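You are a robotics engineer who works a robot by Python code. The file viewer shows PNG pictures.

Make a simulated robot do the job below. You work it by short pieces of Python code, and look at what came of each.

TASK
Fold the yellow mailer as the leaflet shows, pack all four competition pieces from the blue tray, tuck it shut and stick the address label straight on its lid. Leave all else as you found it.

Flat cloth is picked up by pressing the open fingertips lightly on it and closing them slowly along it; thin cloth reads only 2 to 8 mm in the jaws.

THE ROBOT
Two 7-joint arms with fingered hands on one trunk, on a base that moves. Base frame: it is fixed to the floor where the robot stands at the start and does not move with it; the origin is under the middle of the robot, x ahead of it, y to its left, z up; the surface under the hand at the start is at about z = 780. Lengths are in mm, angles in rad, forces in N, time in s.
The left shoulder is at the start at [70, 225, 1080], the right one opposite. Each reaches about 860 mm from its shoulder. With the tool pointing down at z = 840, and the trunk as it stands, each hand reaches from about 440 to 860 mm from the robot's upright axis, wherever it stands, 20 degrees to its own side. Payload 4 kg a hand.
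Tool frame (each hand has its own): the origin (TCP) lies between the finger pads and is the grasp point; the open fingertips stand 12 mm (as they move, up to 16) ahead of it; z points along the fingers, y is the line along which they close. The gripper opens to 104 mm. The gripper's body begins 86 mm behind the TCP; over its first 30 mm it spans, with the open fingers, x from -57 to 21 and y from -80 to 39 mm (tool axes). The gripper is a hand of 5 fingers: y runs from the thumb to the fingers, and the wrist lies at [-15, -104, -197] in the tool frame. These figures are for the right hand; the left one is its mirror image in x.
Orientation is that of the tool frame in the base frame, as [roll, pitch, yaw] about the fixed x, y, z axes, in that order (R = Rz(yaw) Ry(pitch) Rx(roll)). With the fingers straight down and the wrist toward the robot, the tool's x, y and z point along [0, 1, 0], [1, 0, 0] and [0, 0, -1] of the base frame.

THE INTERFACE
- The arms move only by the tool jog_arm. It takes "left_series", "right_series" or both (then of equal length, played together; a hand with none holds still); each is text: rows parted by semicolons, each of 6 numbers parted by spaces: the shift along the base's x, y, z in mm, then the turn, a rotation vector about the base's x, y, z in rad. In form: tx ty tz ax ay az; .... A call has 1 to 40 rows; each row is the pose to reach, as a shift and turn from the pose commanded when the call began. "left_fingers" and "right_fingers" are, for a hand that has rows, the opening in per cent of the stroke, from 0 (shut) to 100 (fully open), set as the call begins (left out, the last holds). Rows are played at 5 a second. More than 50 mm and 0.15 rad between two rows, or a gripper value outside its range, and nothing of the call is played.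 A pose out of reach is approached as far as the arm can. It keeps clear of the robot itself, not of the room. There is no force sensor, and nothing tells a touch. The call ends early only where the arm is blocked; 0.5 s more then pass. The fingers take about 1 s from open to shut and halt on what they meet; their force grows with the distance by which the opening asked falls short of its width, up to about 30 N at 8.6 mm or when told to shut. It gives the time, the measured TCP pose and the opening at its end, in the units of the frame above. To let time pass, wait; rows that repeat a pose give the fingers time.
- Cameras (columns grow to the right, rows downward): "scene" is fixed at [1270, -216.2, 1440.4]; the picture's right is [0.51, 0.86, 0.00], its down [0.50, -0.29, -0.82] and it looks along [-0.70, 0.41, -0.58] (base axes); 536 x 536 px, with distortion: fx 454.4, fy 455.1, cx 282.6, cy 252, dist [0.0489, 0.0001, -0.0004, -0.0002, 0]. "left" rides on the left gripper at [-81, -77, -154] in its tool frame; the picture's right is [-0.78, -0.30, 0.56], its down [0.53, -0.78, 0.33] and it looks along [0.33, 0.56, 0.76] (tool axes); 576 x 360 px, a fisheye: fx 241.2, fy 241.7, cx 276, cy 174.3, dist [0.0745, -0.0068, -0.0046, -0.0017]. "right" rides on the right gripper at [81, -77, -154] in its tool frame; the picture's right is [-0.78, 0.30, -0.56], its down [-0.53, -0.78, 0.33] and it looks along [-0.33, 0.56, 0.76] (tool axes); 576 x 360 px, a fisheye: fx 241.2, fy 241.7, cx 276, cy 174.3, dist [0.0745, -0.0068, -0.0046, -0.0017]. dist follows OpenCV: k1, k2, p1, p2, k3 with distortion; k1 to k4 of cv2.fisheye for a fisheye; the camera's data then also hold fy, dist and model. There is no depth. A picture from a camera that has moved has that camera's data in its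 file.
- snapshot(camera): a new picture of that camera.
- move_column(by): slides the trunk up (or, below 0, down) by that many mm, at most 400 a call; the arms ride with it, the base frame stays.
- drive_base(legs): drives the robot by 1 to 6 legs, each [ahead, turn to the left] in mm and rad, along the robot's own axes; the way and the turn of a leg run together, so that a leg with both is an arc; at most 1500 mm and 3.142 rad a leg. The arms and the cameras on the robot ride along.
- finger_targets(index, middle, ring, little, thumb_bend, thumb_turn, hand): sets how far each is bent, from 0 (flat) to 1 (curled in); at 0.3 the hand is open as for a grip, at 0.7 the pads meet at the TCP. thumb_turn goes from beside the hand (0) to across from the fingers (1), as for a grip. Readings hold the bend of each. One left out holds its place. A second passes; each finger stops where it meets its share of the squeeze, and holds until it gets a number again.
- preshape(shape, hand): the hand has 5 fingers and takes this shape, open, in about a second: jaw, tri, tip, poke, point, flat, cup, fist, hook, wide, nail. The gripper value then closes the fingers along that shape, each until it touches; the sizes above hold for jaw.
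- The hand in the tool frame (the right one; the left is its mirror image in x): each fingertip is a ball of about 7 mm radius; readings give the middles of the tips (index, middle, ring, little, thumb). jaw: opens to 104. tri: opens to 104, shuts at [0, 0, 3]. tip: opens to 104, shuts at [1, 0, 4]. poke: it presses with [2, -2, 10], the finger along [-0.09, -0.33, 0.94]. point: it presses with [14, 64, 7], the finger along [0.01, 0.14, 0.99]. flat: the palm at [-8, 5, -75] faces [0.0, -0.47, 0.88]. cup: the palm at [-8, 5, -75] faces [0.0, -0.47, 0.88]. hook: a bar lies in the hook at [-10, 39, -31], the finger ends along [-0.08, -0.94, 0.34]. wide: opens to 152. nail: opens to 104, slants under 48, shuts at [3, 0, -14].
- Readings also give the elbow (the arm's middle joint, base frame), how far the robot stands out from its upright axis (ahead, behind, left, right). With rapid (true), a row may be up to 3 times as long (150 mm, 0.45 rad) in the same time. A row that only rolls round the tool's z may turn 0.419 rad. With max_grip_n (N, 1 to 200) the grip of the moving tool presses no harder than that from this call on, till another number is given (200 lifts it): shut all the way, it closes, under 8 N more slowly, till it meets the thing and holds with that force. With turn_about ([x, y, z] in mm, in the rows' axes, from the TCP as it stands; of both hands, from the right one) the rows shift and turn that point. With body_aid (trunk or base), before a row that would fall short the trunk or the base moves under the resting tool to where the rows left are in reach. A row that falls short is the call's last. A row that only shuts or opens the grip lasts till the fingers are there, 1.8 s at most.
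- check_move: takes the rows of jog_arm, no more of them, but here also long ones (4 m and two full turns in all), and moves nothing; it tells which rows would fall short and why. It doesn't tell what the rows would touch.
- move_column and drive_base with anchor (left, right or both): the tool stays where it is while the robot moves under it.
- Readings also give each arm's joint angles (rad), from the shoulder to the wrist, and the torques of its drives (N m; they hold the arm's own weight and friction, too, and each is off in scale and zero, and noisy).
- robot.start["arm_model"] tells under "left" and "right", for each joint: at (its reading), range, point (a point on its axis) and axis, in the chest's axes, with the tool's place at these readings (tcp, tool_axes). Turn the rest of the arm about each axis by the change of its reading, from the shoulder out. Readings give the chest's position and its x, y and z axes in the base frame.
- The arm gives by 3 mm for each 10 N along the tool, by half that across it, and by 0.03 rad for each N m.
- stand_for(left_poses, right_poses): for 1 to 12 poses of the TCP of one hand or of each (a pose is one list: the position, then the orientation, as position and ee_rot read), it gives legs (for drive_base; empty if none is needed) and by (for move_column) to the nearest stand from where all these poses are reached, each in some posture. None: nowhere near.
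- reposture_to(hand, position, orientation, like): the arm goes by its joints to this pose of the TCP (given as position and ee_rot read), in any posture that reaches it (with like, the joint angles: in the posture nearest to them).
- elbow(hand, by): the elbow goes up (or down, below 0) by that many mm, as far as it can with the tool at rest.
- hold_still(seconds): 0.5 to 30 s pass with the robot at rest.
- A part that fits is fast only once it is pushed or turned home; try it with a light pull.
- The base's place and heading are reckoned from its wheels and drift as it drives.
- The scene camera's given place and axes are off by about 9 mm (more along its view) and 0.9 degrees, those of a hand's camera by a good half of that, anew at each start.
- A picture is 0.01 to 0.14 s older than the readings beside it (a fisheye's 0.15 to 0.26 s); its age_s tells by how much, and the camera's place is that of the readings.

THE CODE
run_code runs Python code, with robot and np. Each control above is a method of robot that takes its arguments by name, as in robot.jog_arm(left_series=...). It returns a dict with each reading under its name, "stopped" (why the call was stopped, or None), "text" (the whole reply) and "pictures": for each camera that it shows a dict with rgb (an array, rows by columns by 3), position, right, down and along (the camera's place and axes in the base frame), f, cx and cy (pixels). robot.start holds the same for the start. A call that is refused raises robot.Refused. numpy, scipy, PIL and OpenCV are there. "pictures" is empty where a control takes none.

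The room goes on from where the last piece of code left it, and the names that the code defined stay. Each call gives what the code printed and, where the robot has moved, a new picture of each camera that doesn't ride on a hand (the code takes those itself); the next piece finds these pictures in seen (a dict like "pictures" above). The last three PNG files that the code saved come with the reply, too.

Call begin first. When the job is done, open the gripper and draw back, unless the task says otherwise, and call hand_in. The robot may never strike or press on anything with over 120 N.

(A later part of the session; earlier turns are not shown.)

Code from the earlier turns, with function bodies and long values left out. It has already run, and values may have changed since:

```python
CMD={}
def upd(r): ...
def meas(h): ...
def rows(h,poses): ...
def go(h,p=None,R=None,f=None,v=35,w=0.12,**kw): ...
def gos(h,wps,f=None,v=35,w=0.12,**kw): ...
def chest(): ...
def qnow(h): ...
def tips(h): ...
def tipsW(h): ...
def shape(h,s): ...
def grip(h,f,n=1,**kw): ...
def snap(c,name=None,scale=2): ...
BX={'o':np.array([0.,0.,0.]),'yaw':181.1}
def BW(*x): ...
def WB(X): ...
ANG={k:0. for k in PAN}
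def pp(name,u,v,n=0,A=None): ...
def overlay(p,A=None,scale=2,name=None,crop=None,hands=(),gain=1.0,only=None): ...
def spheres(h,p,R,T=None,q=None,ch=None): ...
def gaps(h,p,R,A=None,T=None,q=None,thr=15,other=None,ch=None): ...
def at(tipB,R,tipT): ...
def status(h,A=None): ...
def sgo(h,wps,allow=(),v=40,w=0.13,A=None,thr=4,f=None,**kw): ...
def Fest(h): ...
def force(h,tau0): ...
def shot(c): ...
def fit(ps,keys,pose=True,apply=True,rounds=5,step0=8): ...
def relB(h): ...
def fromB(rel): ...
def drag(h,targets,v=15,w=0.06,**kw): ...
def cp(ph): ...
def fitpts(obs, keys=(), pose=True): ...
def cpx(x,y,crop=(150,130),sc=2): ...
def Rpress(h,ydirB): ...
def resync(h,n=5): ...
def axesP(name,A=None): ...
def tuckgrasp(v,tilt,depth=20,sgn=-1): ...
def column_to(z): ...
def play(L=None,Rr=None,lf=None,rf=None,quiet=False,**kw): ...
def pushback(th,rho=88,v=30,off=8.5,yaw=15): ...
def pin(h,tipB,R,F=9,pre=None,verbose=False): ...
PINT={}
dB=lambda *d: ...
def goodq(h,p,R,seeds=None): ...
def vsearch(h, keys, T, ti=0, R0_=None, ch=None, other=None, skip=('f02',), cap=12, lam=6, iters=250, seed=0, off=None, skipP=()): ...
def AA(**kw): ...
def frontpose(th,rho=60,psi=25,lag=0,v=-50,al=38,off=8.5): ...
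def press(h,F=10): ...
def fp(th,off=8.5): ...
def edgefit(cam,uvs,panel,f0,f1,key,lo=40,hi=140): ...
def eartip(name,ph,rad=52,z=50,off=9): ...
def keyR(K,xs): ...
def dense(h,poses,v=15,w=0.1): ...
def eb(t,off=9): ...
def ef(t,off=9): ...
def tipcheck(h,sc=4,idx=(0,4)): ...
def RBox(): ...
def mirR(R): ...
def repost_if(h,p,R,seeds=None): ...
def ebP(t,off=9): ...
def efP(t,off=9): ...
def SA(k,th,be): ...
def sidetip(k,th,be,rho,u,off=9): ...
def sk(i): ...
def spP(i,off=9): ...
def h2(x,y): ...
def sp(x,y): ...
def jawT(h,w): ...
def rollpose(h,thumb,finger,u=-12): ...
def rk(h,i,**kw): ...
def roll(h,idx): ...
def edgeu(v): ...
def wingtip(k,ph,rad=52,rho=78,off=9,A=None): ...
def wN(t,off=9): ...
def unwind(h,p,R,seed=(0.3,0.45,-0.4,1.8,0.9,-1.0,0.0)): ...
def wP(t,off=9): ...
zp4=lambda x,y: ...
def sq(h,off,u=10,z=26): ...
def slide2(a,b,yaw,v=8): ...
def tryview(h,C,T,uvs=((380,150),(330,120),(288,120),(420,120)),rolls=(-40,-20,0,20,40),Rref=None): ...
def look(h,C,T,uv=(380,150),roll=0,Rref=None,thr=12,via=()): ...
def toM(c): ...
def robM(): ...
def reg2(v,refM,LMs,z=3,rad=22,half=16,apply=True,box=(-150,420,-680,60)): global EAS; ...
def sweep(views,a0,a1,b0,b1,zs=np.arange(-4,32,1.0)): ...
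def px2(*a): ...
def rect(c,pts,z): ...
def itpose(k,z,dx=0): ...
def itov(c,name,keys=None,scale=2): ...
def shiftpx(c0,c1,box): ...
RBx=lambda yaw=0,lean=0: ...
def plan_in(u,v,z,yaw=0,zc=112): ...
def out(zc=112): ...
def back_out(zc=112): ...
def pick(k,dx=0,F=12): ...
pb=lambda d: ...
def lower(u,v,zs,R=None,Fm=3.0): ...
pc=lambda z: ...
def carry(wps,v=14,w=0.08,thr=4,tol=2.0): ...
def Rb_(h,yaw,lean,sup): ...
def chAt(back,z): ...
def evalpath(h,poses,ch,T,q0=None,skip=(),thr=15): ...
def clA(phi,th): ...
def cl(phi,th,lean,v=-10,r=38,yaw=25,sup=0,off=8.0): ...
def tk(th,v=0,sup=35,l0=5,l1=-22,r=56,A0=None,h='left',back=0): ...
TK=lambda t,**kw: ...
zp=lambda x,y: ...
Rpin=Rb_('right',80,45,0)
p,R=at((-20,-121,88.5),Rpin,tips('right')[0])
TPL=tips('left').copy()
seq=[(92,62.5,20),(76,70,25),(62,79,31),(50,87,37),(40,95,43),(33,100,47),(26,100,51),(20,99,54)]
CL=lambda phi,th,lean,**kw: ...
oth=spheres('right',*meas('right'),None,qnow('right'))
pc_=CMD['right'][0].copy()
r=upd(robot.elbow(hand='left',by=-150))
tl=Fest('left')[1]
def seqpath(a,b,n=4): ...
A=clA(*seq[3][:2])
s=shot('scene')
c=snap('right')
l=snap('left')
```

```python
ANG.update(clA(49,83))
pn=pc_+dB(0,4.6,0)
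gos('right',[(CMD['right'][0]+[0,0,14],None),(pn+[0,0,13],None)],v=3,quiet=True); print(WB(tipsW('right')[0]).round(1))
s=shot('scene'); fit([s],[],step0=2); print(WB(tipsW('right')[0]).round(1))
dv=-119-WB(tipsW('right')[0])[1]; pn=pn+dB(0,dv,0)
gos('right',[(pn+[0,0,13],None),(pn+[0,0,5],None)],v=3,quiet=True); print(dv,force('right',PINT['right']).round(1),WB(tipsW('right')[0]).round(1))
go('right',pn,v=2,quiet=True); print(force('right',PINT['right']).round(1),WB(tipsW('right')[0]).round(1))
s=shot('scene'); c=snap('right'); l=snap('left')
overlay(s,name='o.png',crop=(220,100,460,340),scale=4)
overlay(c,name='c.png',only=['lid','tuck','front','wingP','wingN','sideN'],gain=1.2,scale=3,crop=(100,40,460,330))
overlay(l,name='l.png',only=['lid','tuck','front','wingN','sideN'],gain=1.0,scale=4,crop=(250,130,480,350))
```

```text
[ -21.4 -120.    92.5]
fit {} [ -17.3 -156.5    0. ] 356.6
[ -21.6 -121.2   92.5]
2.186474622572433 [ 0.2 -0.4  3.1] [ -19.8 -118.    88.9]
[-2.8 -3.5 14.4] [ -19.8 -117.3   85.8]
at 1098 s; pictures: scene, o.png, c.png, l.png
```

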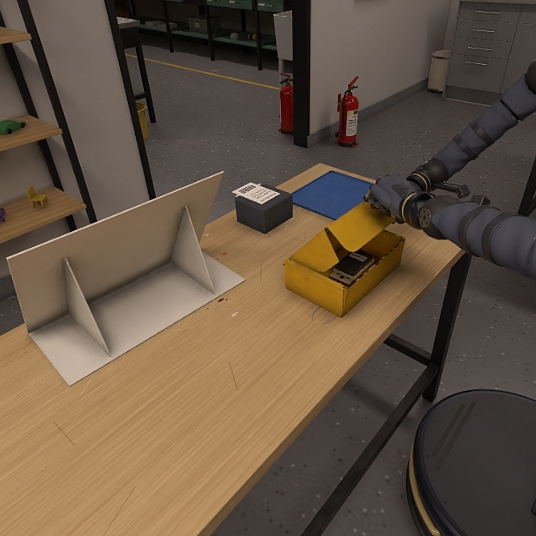

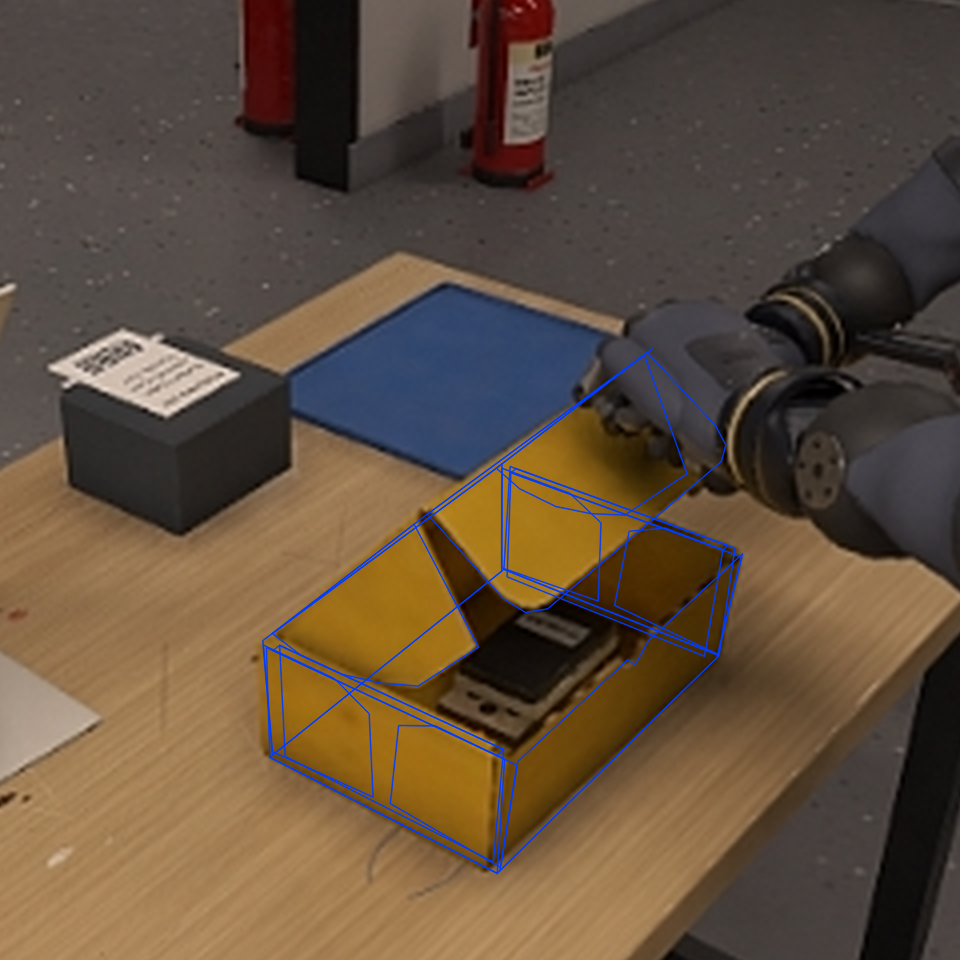

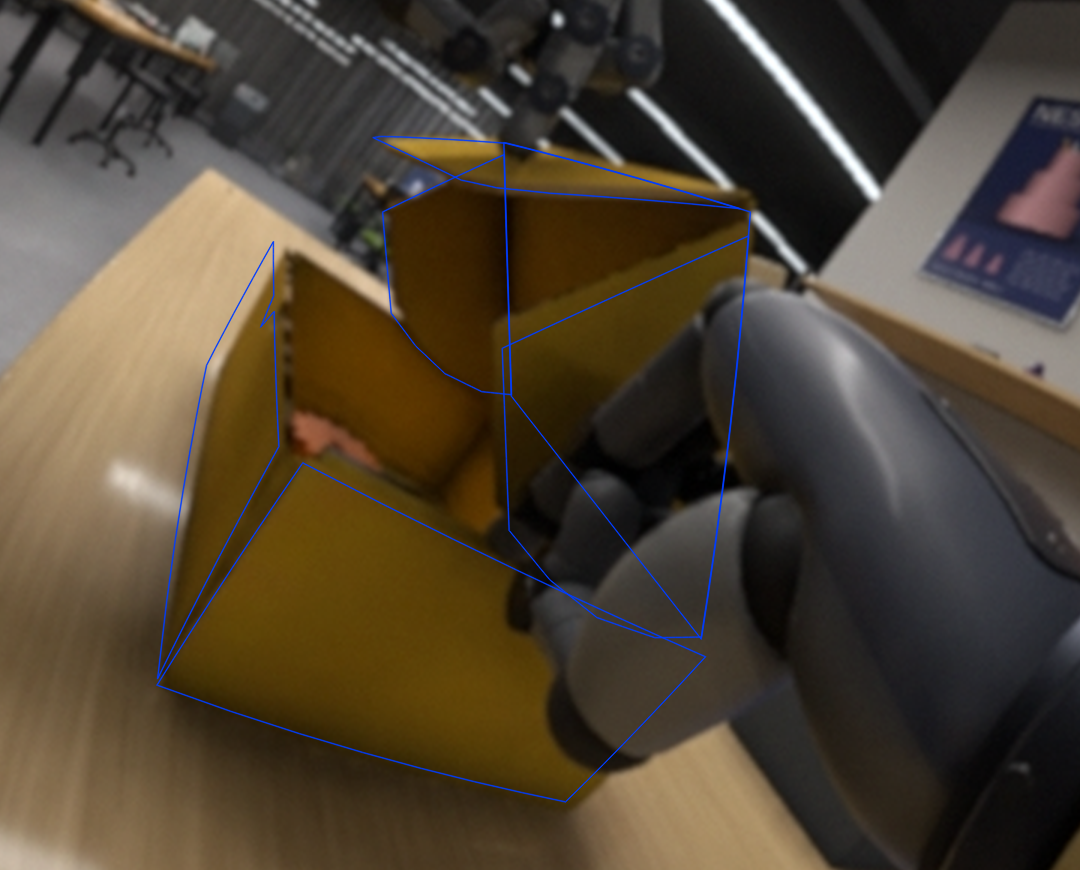

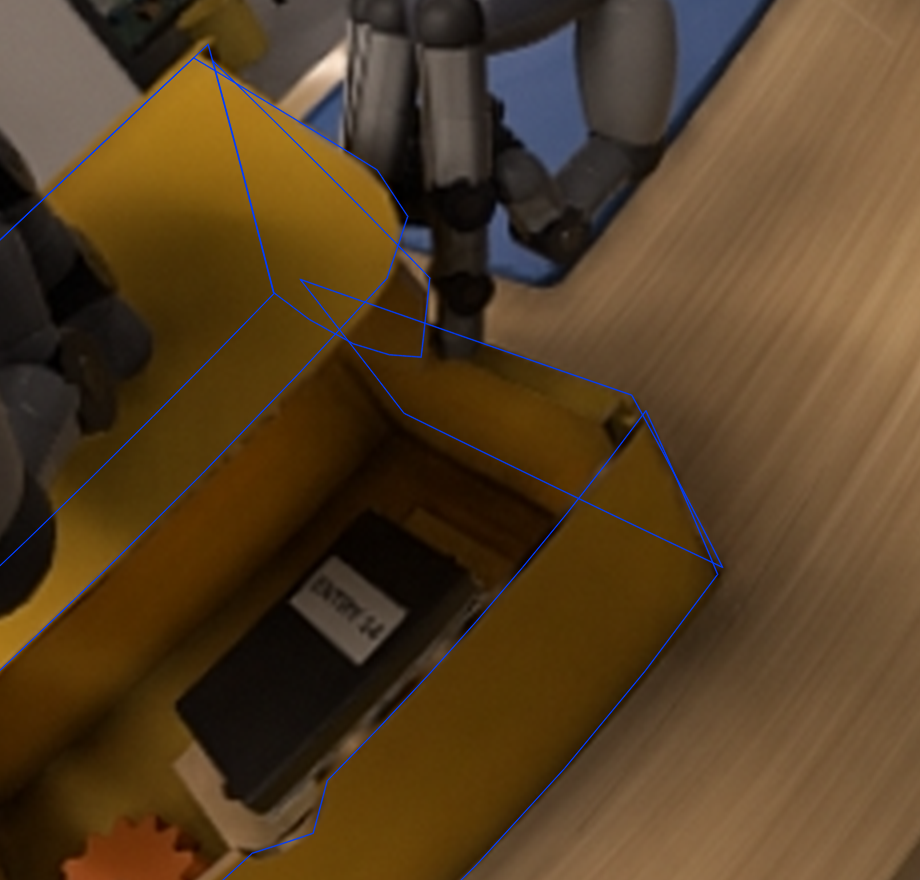

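```python
BX['o']=np.array([-14.6,-158.0,0]); BX['yaw']=355.3; ANG['back']=88
CL=lambda phi,th,lean,**kw: cl(phi,th,lean,**{**dict(v=-44,r=42,yaw=30,off=7),**kw})
print((CL(50,87,37)[0]-CMD['left'][0]).round(1))
play(L=dense('left',[CL(*x)[:2] for x in seqpath((49,88,37),(42,96,42))+seqpath((42,96,42),(36,102,46))],v=4,w=0.05))
A=clA(35,98); status('left',A); print(force('right',PINT['right']).round(1),WB(tipsW('right')[0]).round(1))
s=shot('scene'); c=snap('right'); l=snap('left')
overlay(s,A,name='o.png',crop=(220,100,460,340),scale=4)
overlay(c,A,name='c.png',only=['lid','tuck','front','wingP','wingN','sideN'],gain=1.2,scale=3,crop=(100,40,460,330))
overlay(l,A,name='l.png',only=['lid','tuck','front','wingN','sideN'],gain=1.0,scale=2)
```

```text
[ 0.9 -0.9  0.1]
left t 1101.5 pos [619.3 417.7 915.7] err [2.71 1.25 0.84] rot err [-0.001, 0.003, -0.001] w 0.1 elb [1069.8, 281.9, 1145.5]
left tipB [-75.4 -42.4 132.2] thumbB [-100.5  -30.9  161.9] q [-0.33  0.45 -0.47  1.55  0.07  0.4   0.16] elb [-476.   72.  366.] {'tuck': ('f02', 5.8)}
[-2.8 -3.9 12.1] [ -20.1 -117.1   85.8]
at 1102 s; pictures: scene, o.png, c.png, l.png
```

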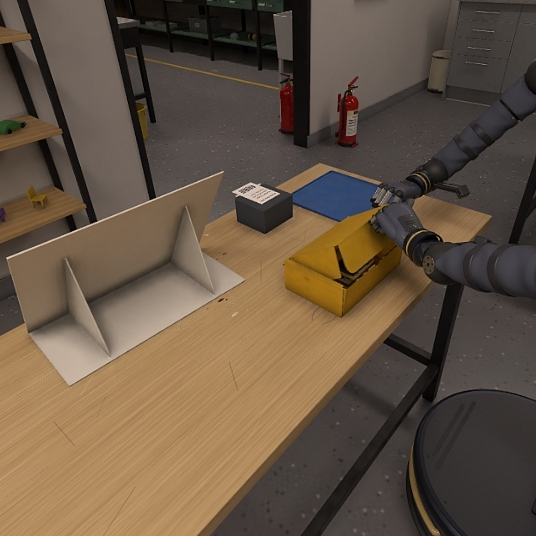

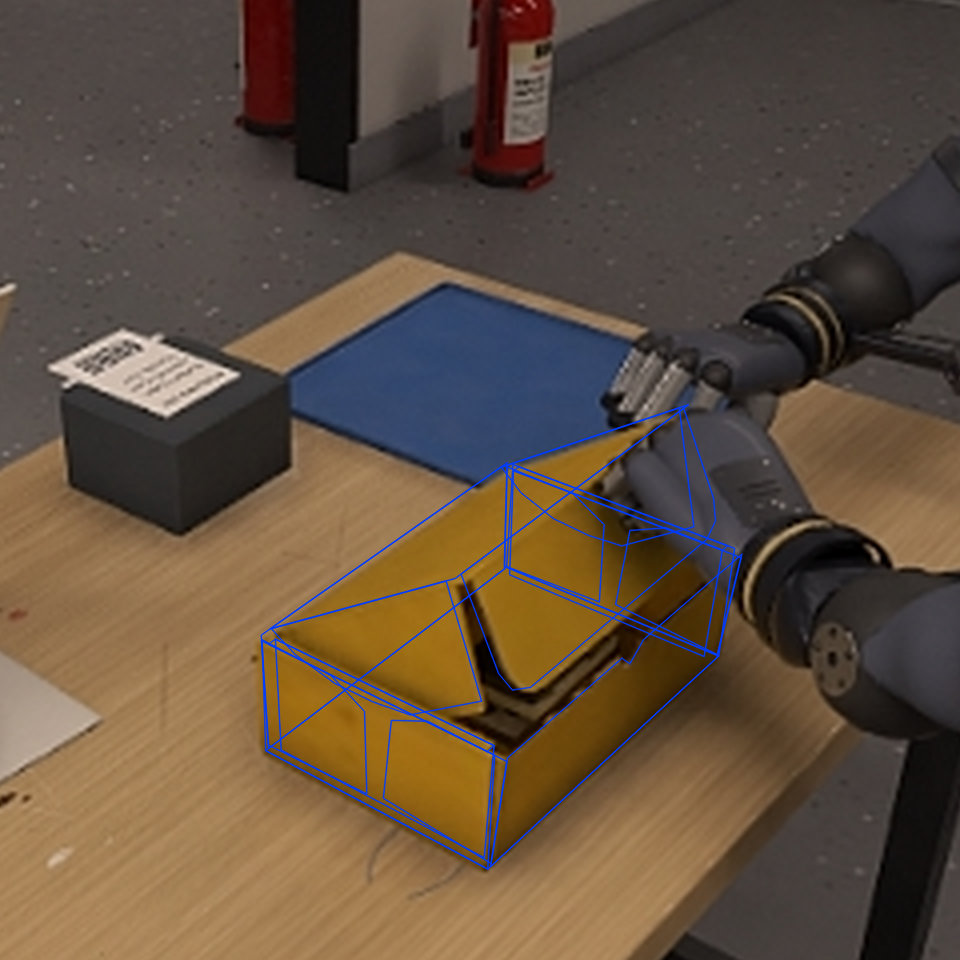

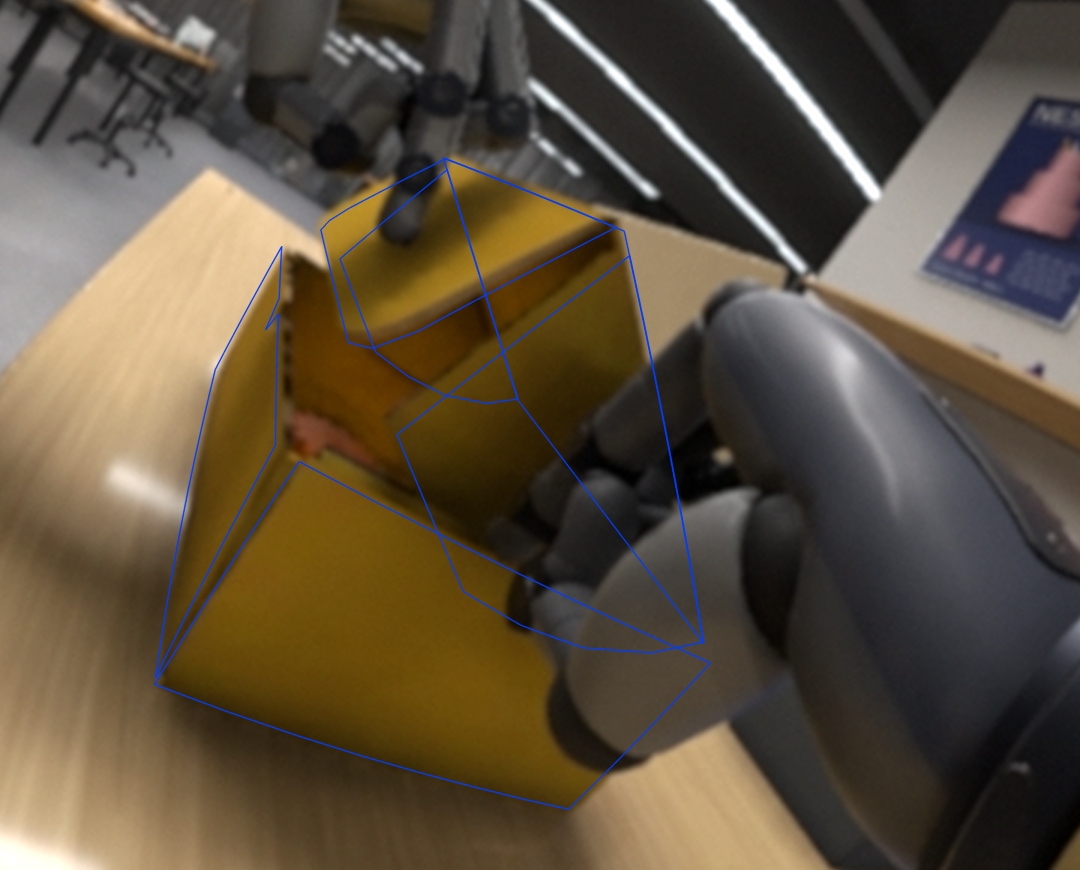

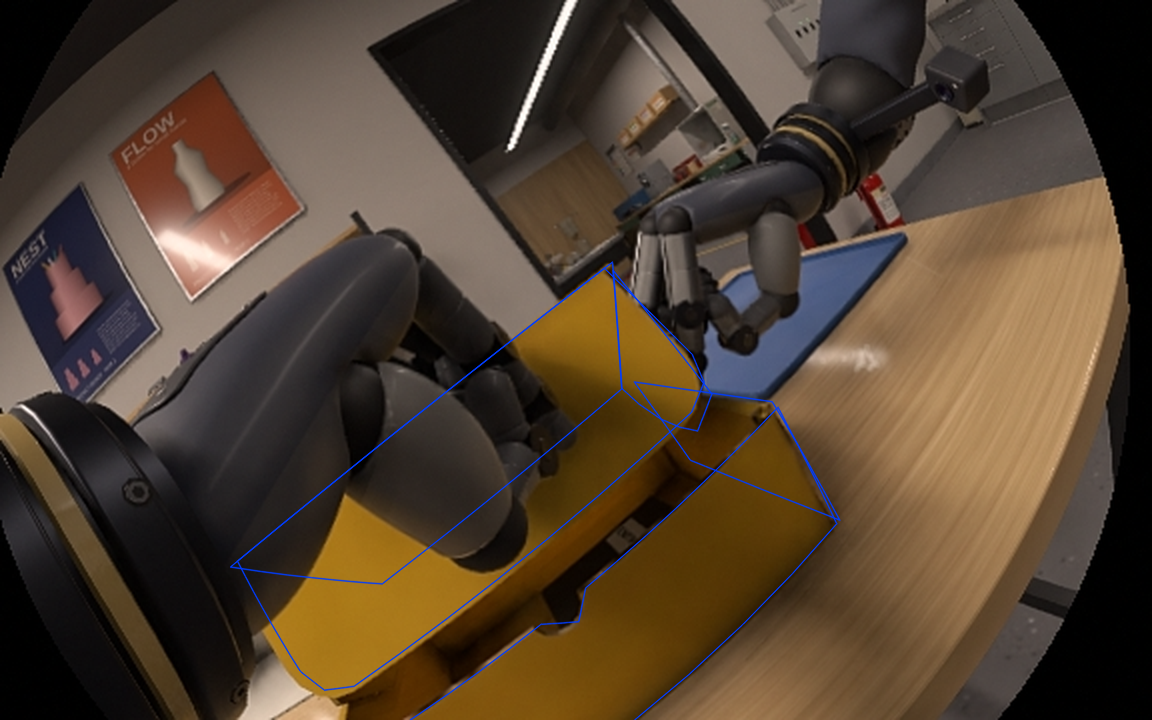

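```python
play(L=dense('left',[CL(*x)[:2] for x in seqpath((36,102,46),(33,104.5,48),2)+seqpath((33,104.5,48),(29.5,105,50),2)],v=3,w=0.05))
A=clA(28.5,100.5); status('left',A); print(force('right',PINT['right']).round(1),WB(tipsW('right')[0]).round(1),pp('tuck',379.5,0,0,A))
s=shot('scene'); c=snap('right'); l=snap('left')
overlay(s,A,name='o.png',crop=(270,200,420,330),scale=7,only=[])
overlay(c,A,name='c.png',only=[],gain=1.3,scale=5,crop=(140,70,340,280))
overlay(l,A,name='l.png',only=['tuck','front'],gain=1.0,scale=2)
```

```text
left t 1103.4 pos [620.9 418.5 897.1] err [1.22 1.39 0.35] rot err [-0.004, 0.001, -0.005] w 0.1 elb [1062.0, 294.7, 1137.6]
left tipB [-77.9 -43.2 112.9] thumbB [-103.6  -30.4  141.1] q [-0.29  0.41 -0.49  1.4   0.06  0.57  0.15] elb [-473.   58.  358.] {'tuck': ('f02', 5.1)}
[-2.1 -3.8 11.2] [ -19.6 -115.    87. ] [-73.67   0.    82.86]
at 1103 s; pictures: scene, o.png, c.png, l.png
```

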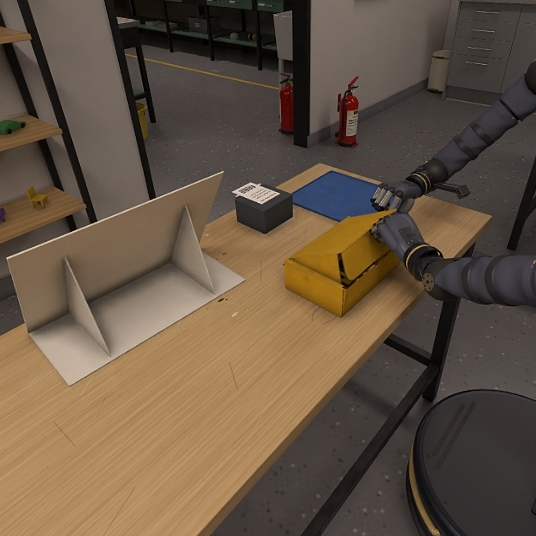

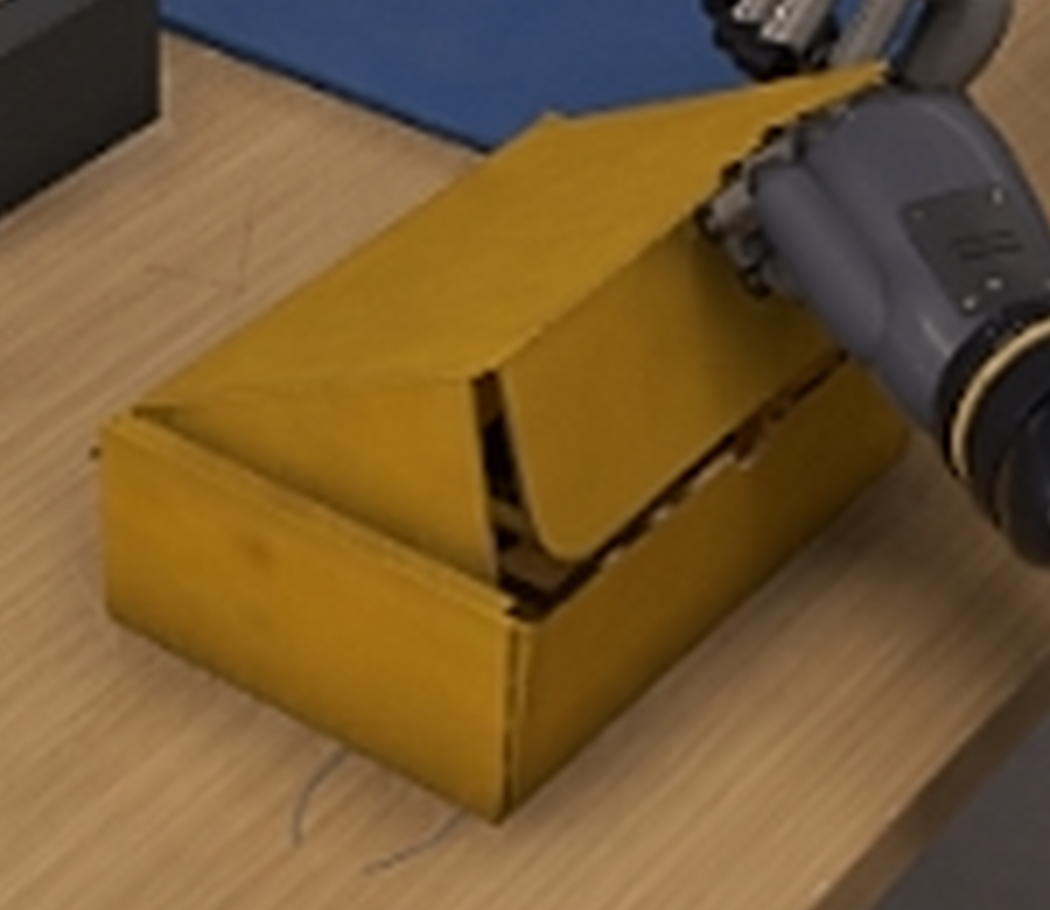

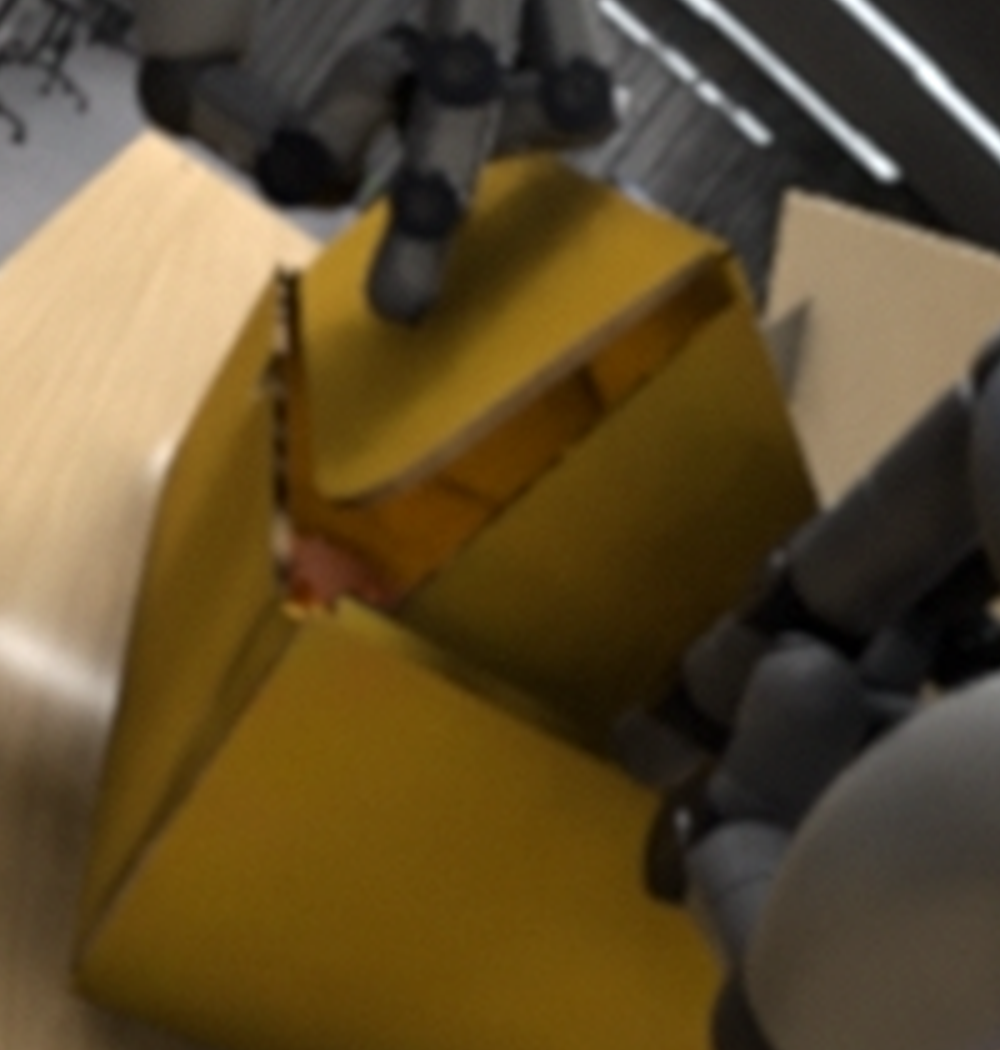

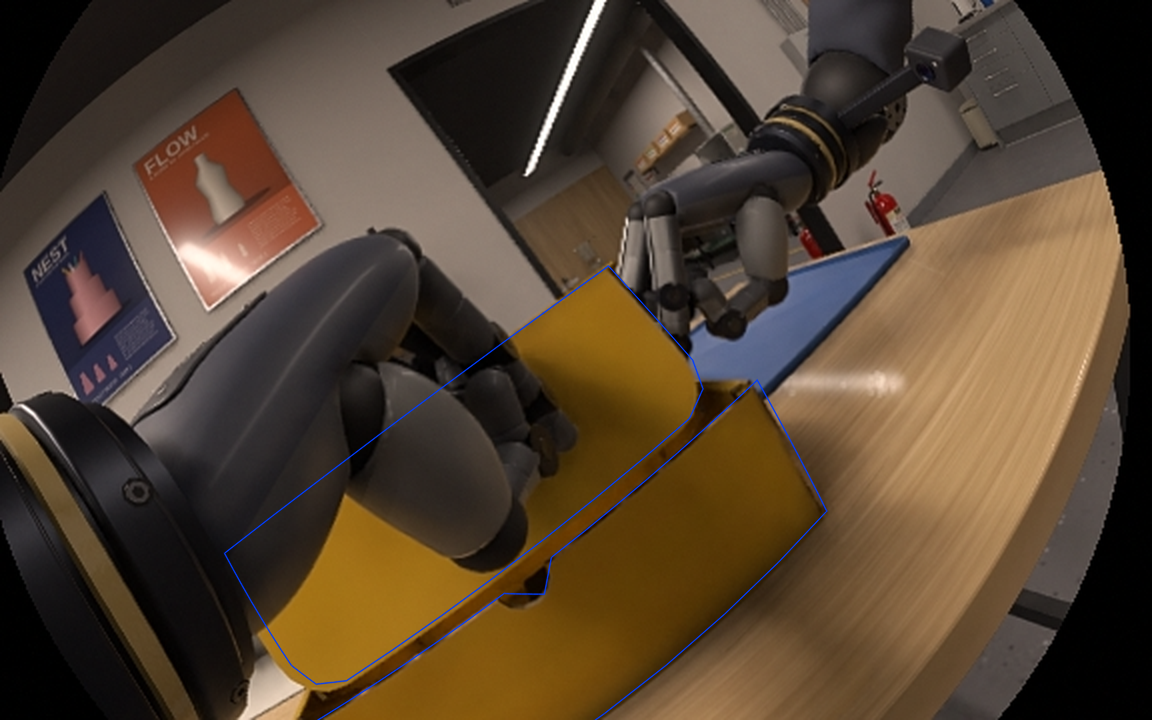

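```python
play(L=dense('left',[CL(*x)[:2] for x in seqpath((29.5,105,50),(21.5,104.5,54),4)],v=3,w=0.05))
A=clA(20.5,100); status('left',A); print(force('right',PINT['right']).round(1),WB(tipsW('right')[0]).round(1),pp('tuck',379.5,0,0,A))
s=shot('scene'); c=snap('right'); l=snap('left')
overlay(s,A,name='o.png',crop=(270,200,420,330),scale=7,only=[])
overlay(c,A,name='c.png',only=[],gain=1.3,scale=5,crop=(140,70,340,280))
```

```text
left t 1105.5 pos [625.9 418.9 876.2] err [2.44 0.97 0.62] rot err [-0.001, -0.003, 0.002] w 0.1 elb [1047.2, 308.6, 1132.5]
left tipB [-82.5 -42.7  91.7] thumbB [-109.9  -29.   118. ] q [-0.25  0.36 -0.5   1.21  0.05  0.76  0.14] elb [-463.   40.  353.] {'front': ('f02', 4.3), 'tuck': ('f02', 6.6)}
[-1.8 -3.  11.3] [ -19.4 -114.7   87.1] [-73.06   0.    61.53]
at 1105 s; pictures: scene, o.png, c.png
```

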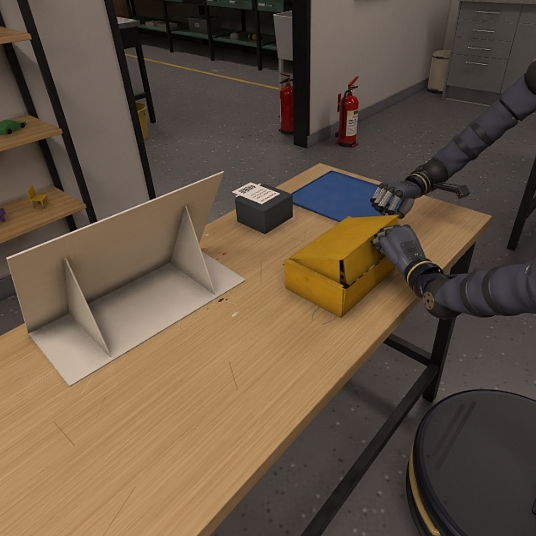

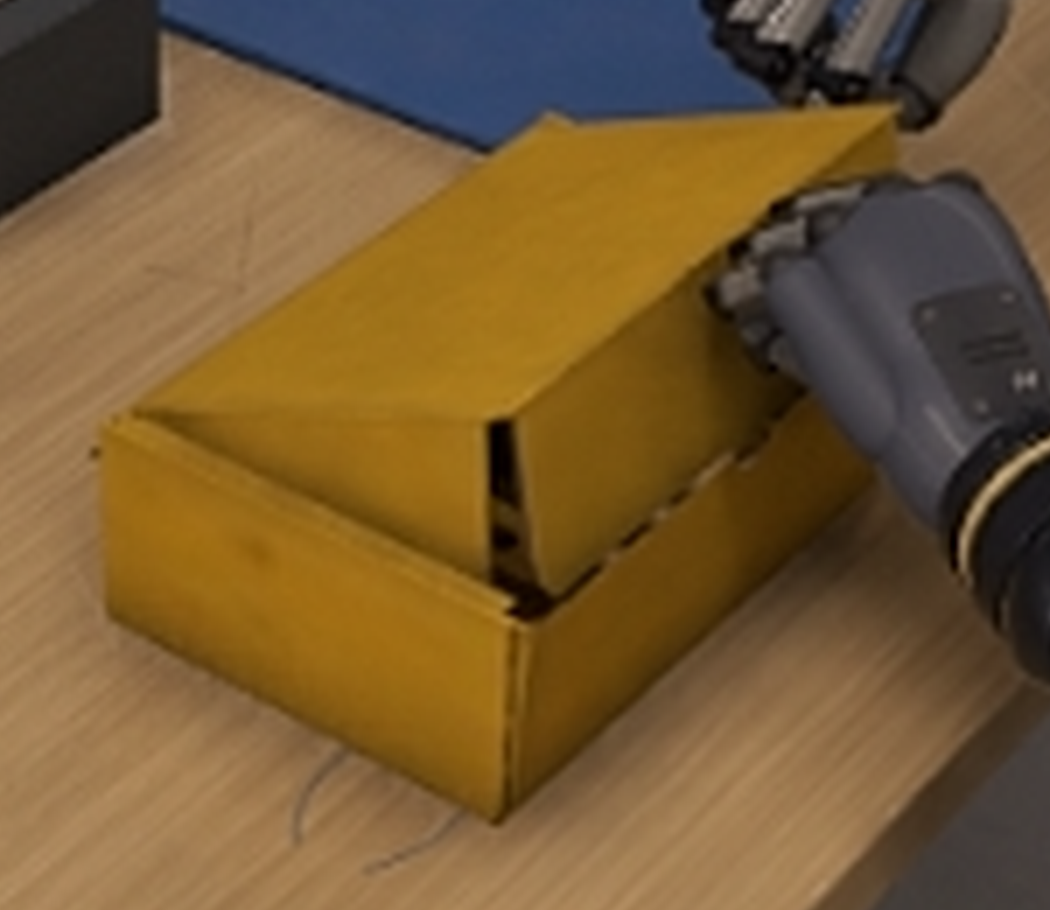

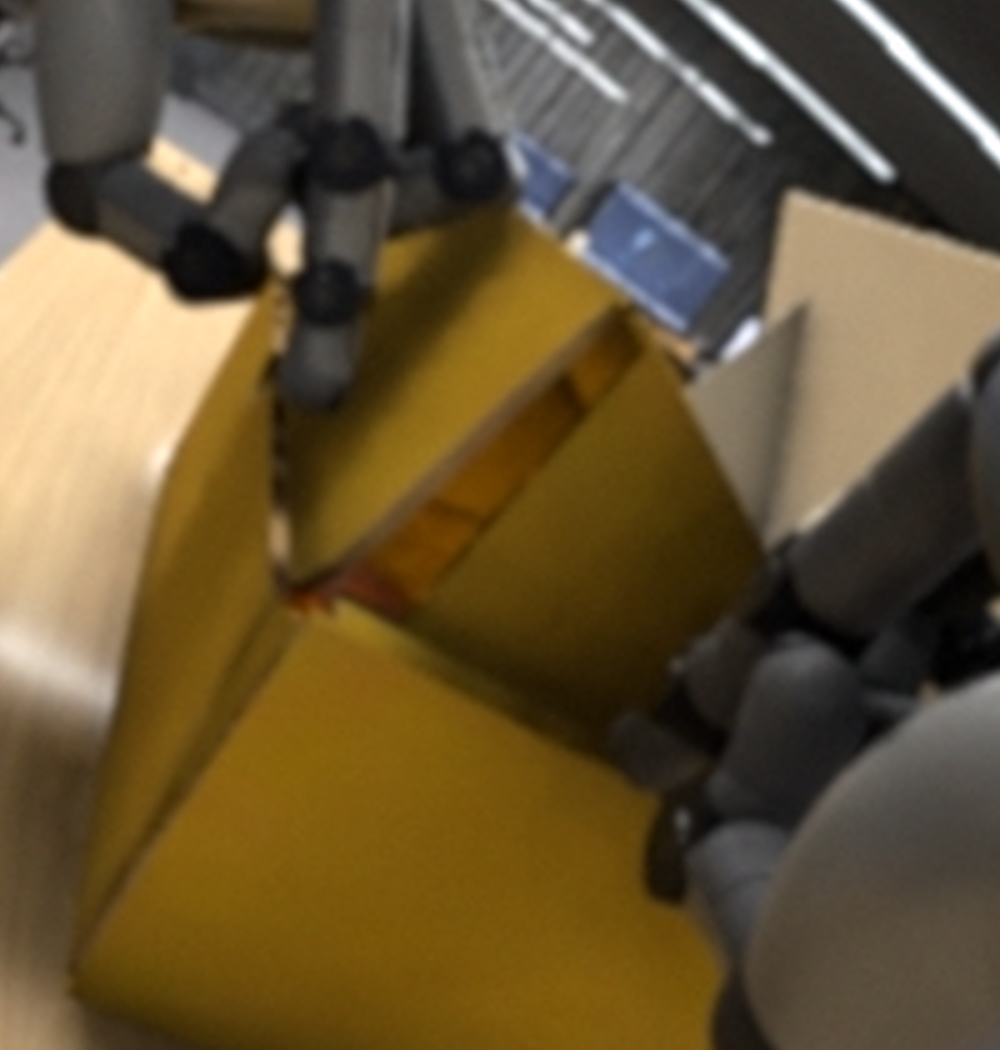

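```python
p_,R_=CMD['left']
gos('left',[(p_+dB(-10,0,0),R_),(p_+dB(-20,0,4),R_)],v=2,quiet=True)
robot.hold_still(seconds=1)
s=shot('scene'); c=snap('right')
overlay(s,A,name='o.png',crop=(270,200,420,330),scale=7,only=['lid','front'])
overlay(c,A,name='c.png',only=[],gain=1.3,scale=5,crop=(140,70,340,280))
```

```text
at 1110 s; pictures: scene, o.png, c.png
```

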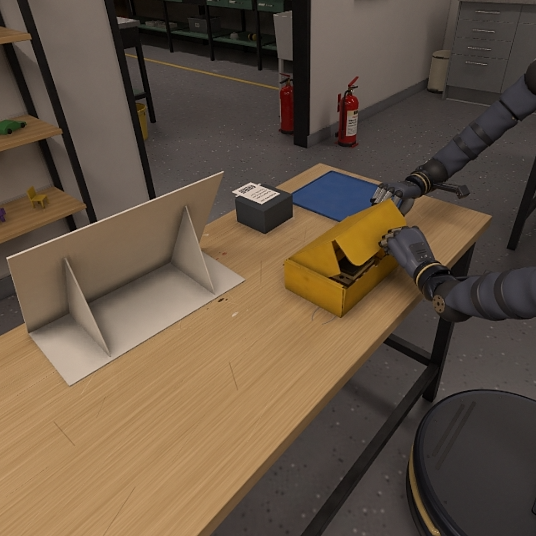

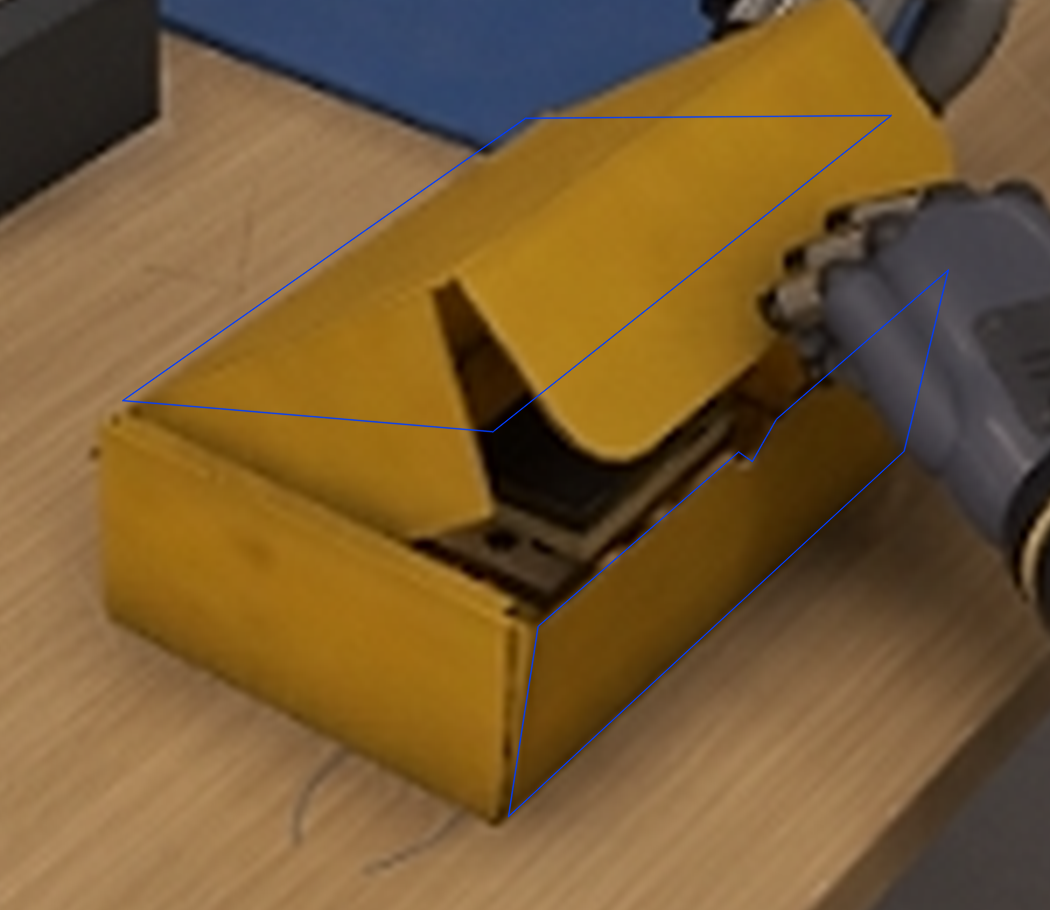

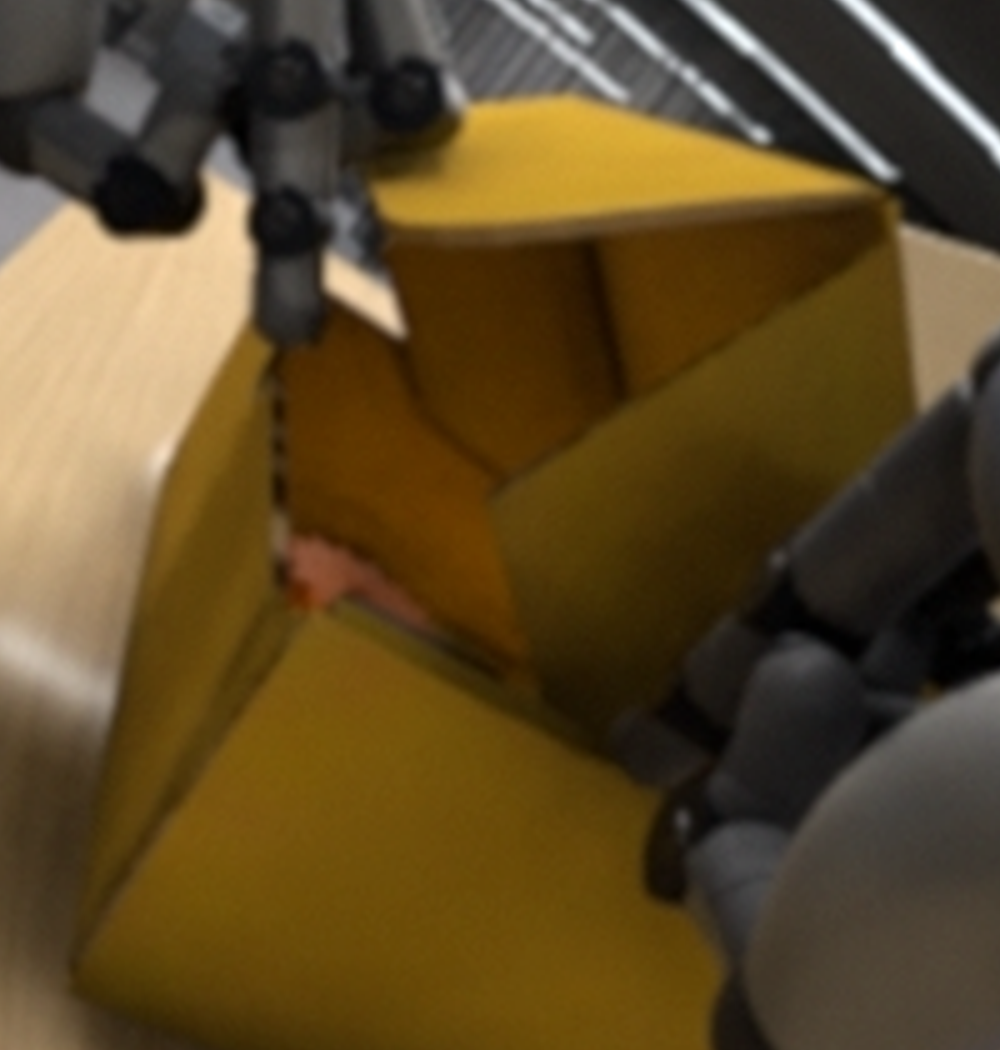

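```python
p_,R_=CMD['left']
gos('left',[(p_+dB(-45,0,10),R_),(p_+dB(-60,60,110),Rb_('left',30,45,0)),(BW(-90,110,290),Rb_('left',10,30,20))],v=14,quiet=True)
s=shot('scene'); ANG.update(clA(52,66)); fit([s],['lid','tuck'],pose=False,step0=4); print('phi',180-ANG['back']-ANG['lid'])
c=snap('right')
overlay(s,name='o.png',crop=(260,160,420,330),scale=6)
overlay(c,name='c.png',only=['lid','tuck','front','wingP','wingN','sideN'],gain=1.2,scale=3,crop=(100,40,460,330))
shape('left','tip'); r=grip('left',50,3,max_grip_n=200); TL2=tips('left').copy(); print(r['left_width'],TL2.round(1).tolist()); status('left')
print(force('right',PINT['right']).round(1),WB(tipsW('right')[0]).round(1))
```

```text
fit {'lid': 56.0, 'tuck': 62.0} [ -14.6 -158.     0. ] 355.3
phi 36.0
51.5 [[0.0, 32.8, 4.6], [9.7, -4.2, -47.2], [25.2, -7.2, -54.8], [36.7, -8.0, -62.3], [0.0, -34.1, 3.4]]
left tipB [-59.9 104.1 301.4] thumbB [-117.2  114.9  268.6] q [-0.78  1.03  0.04  2.12  0.54  0.04  0.54] elb [-497.  221.  524.] {}
[-1.7 -2.8 12. ] [ -19.1 -116.2   85.6]
at 1118 s; pictures: scene, o.png, c.png
```

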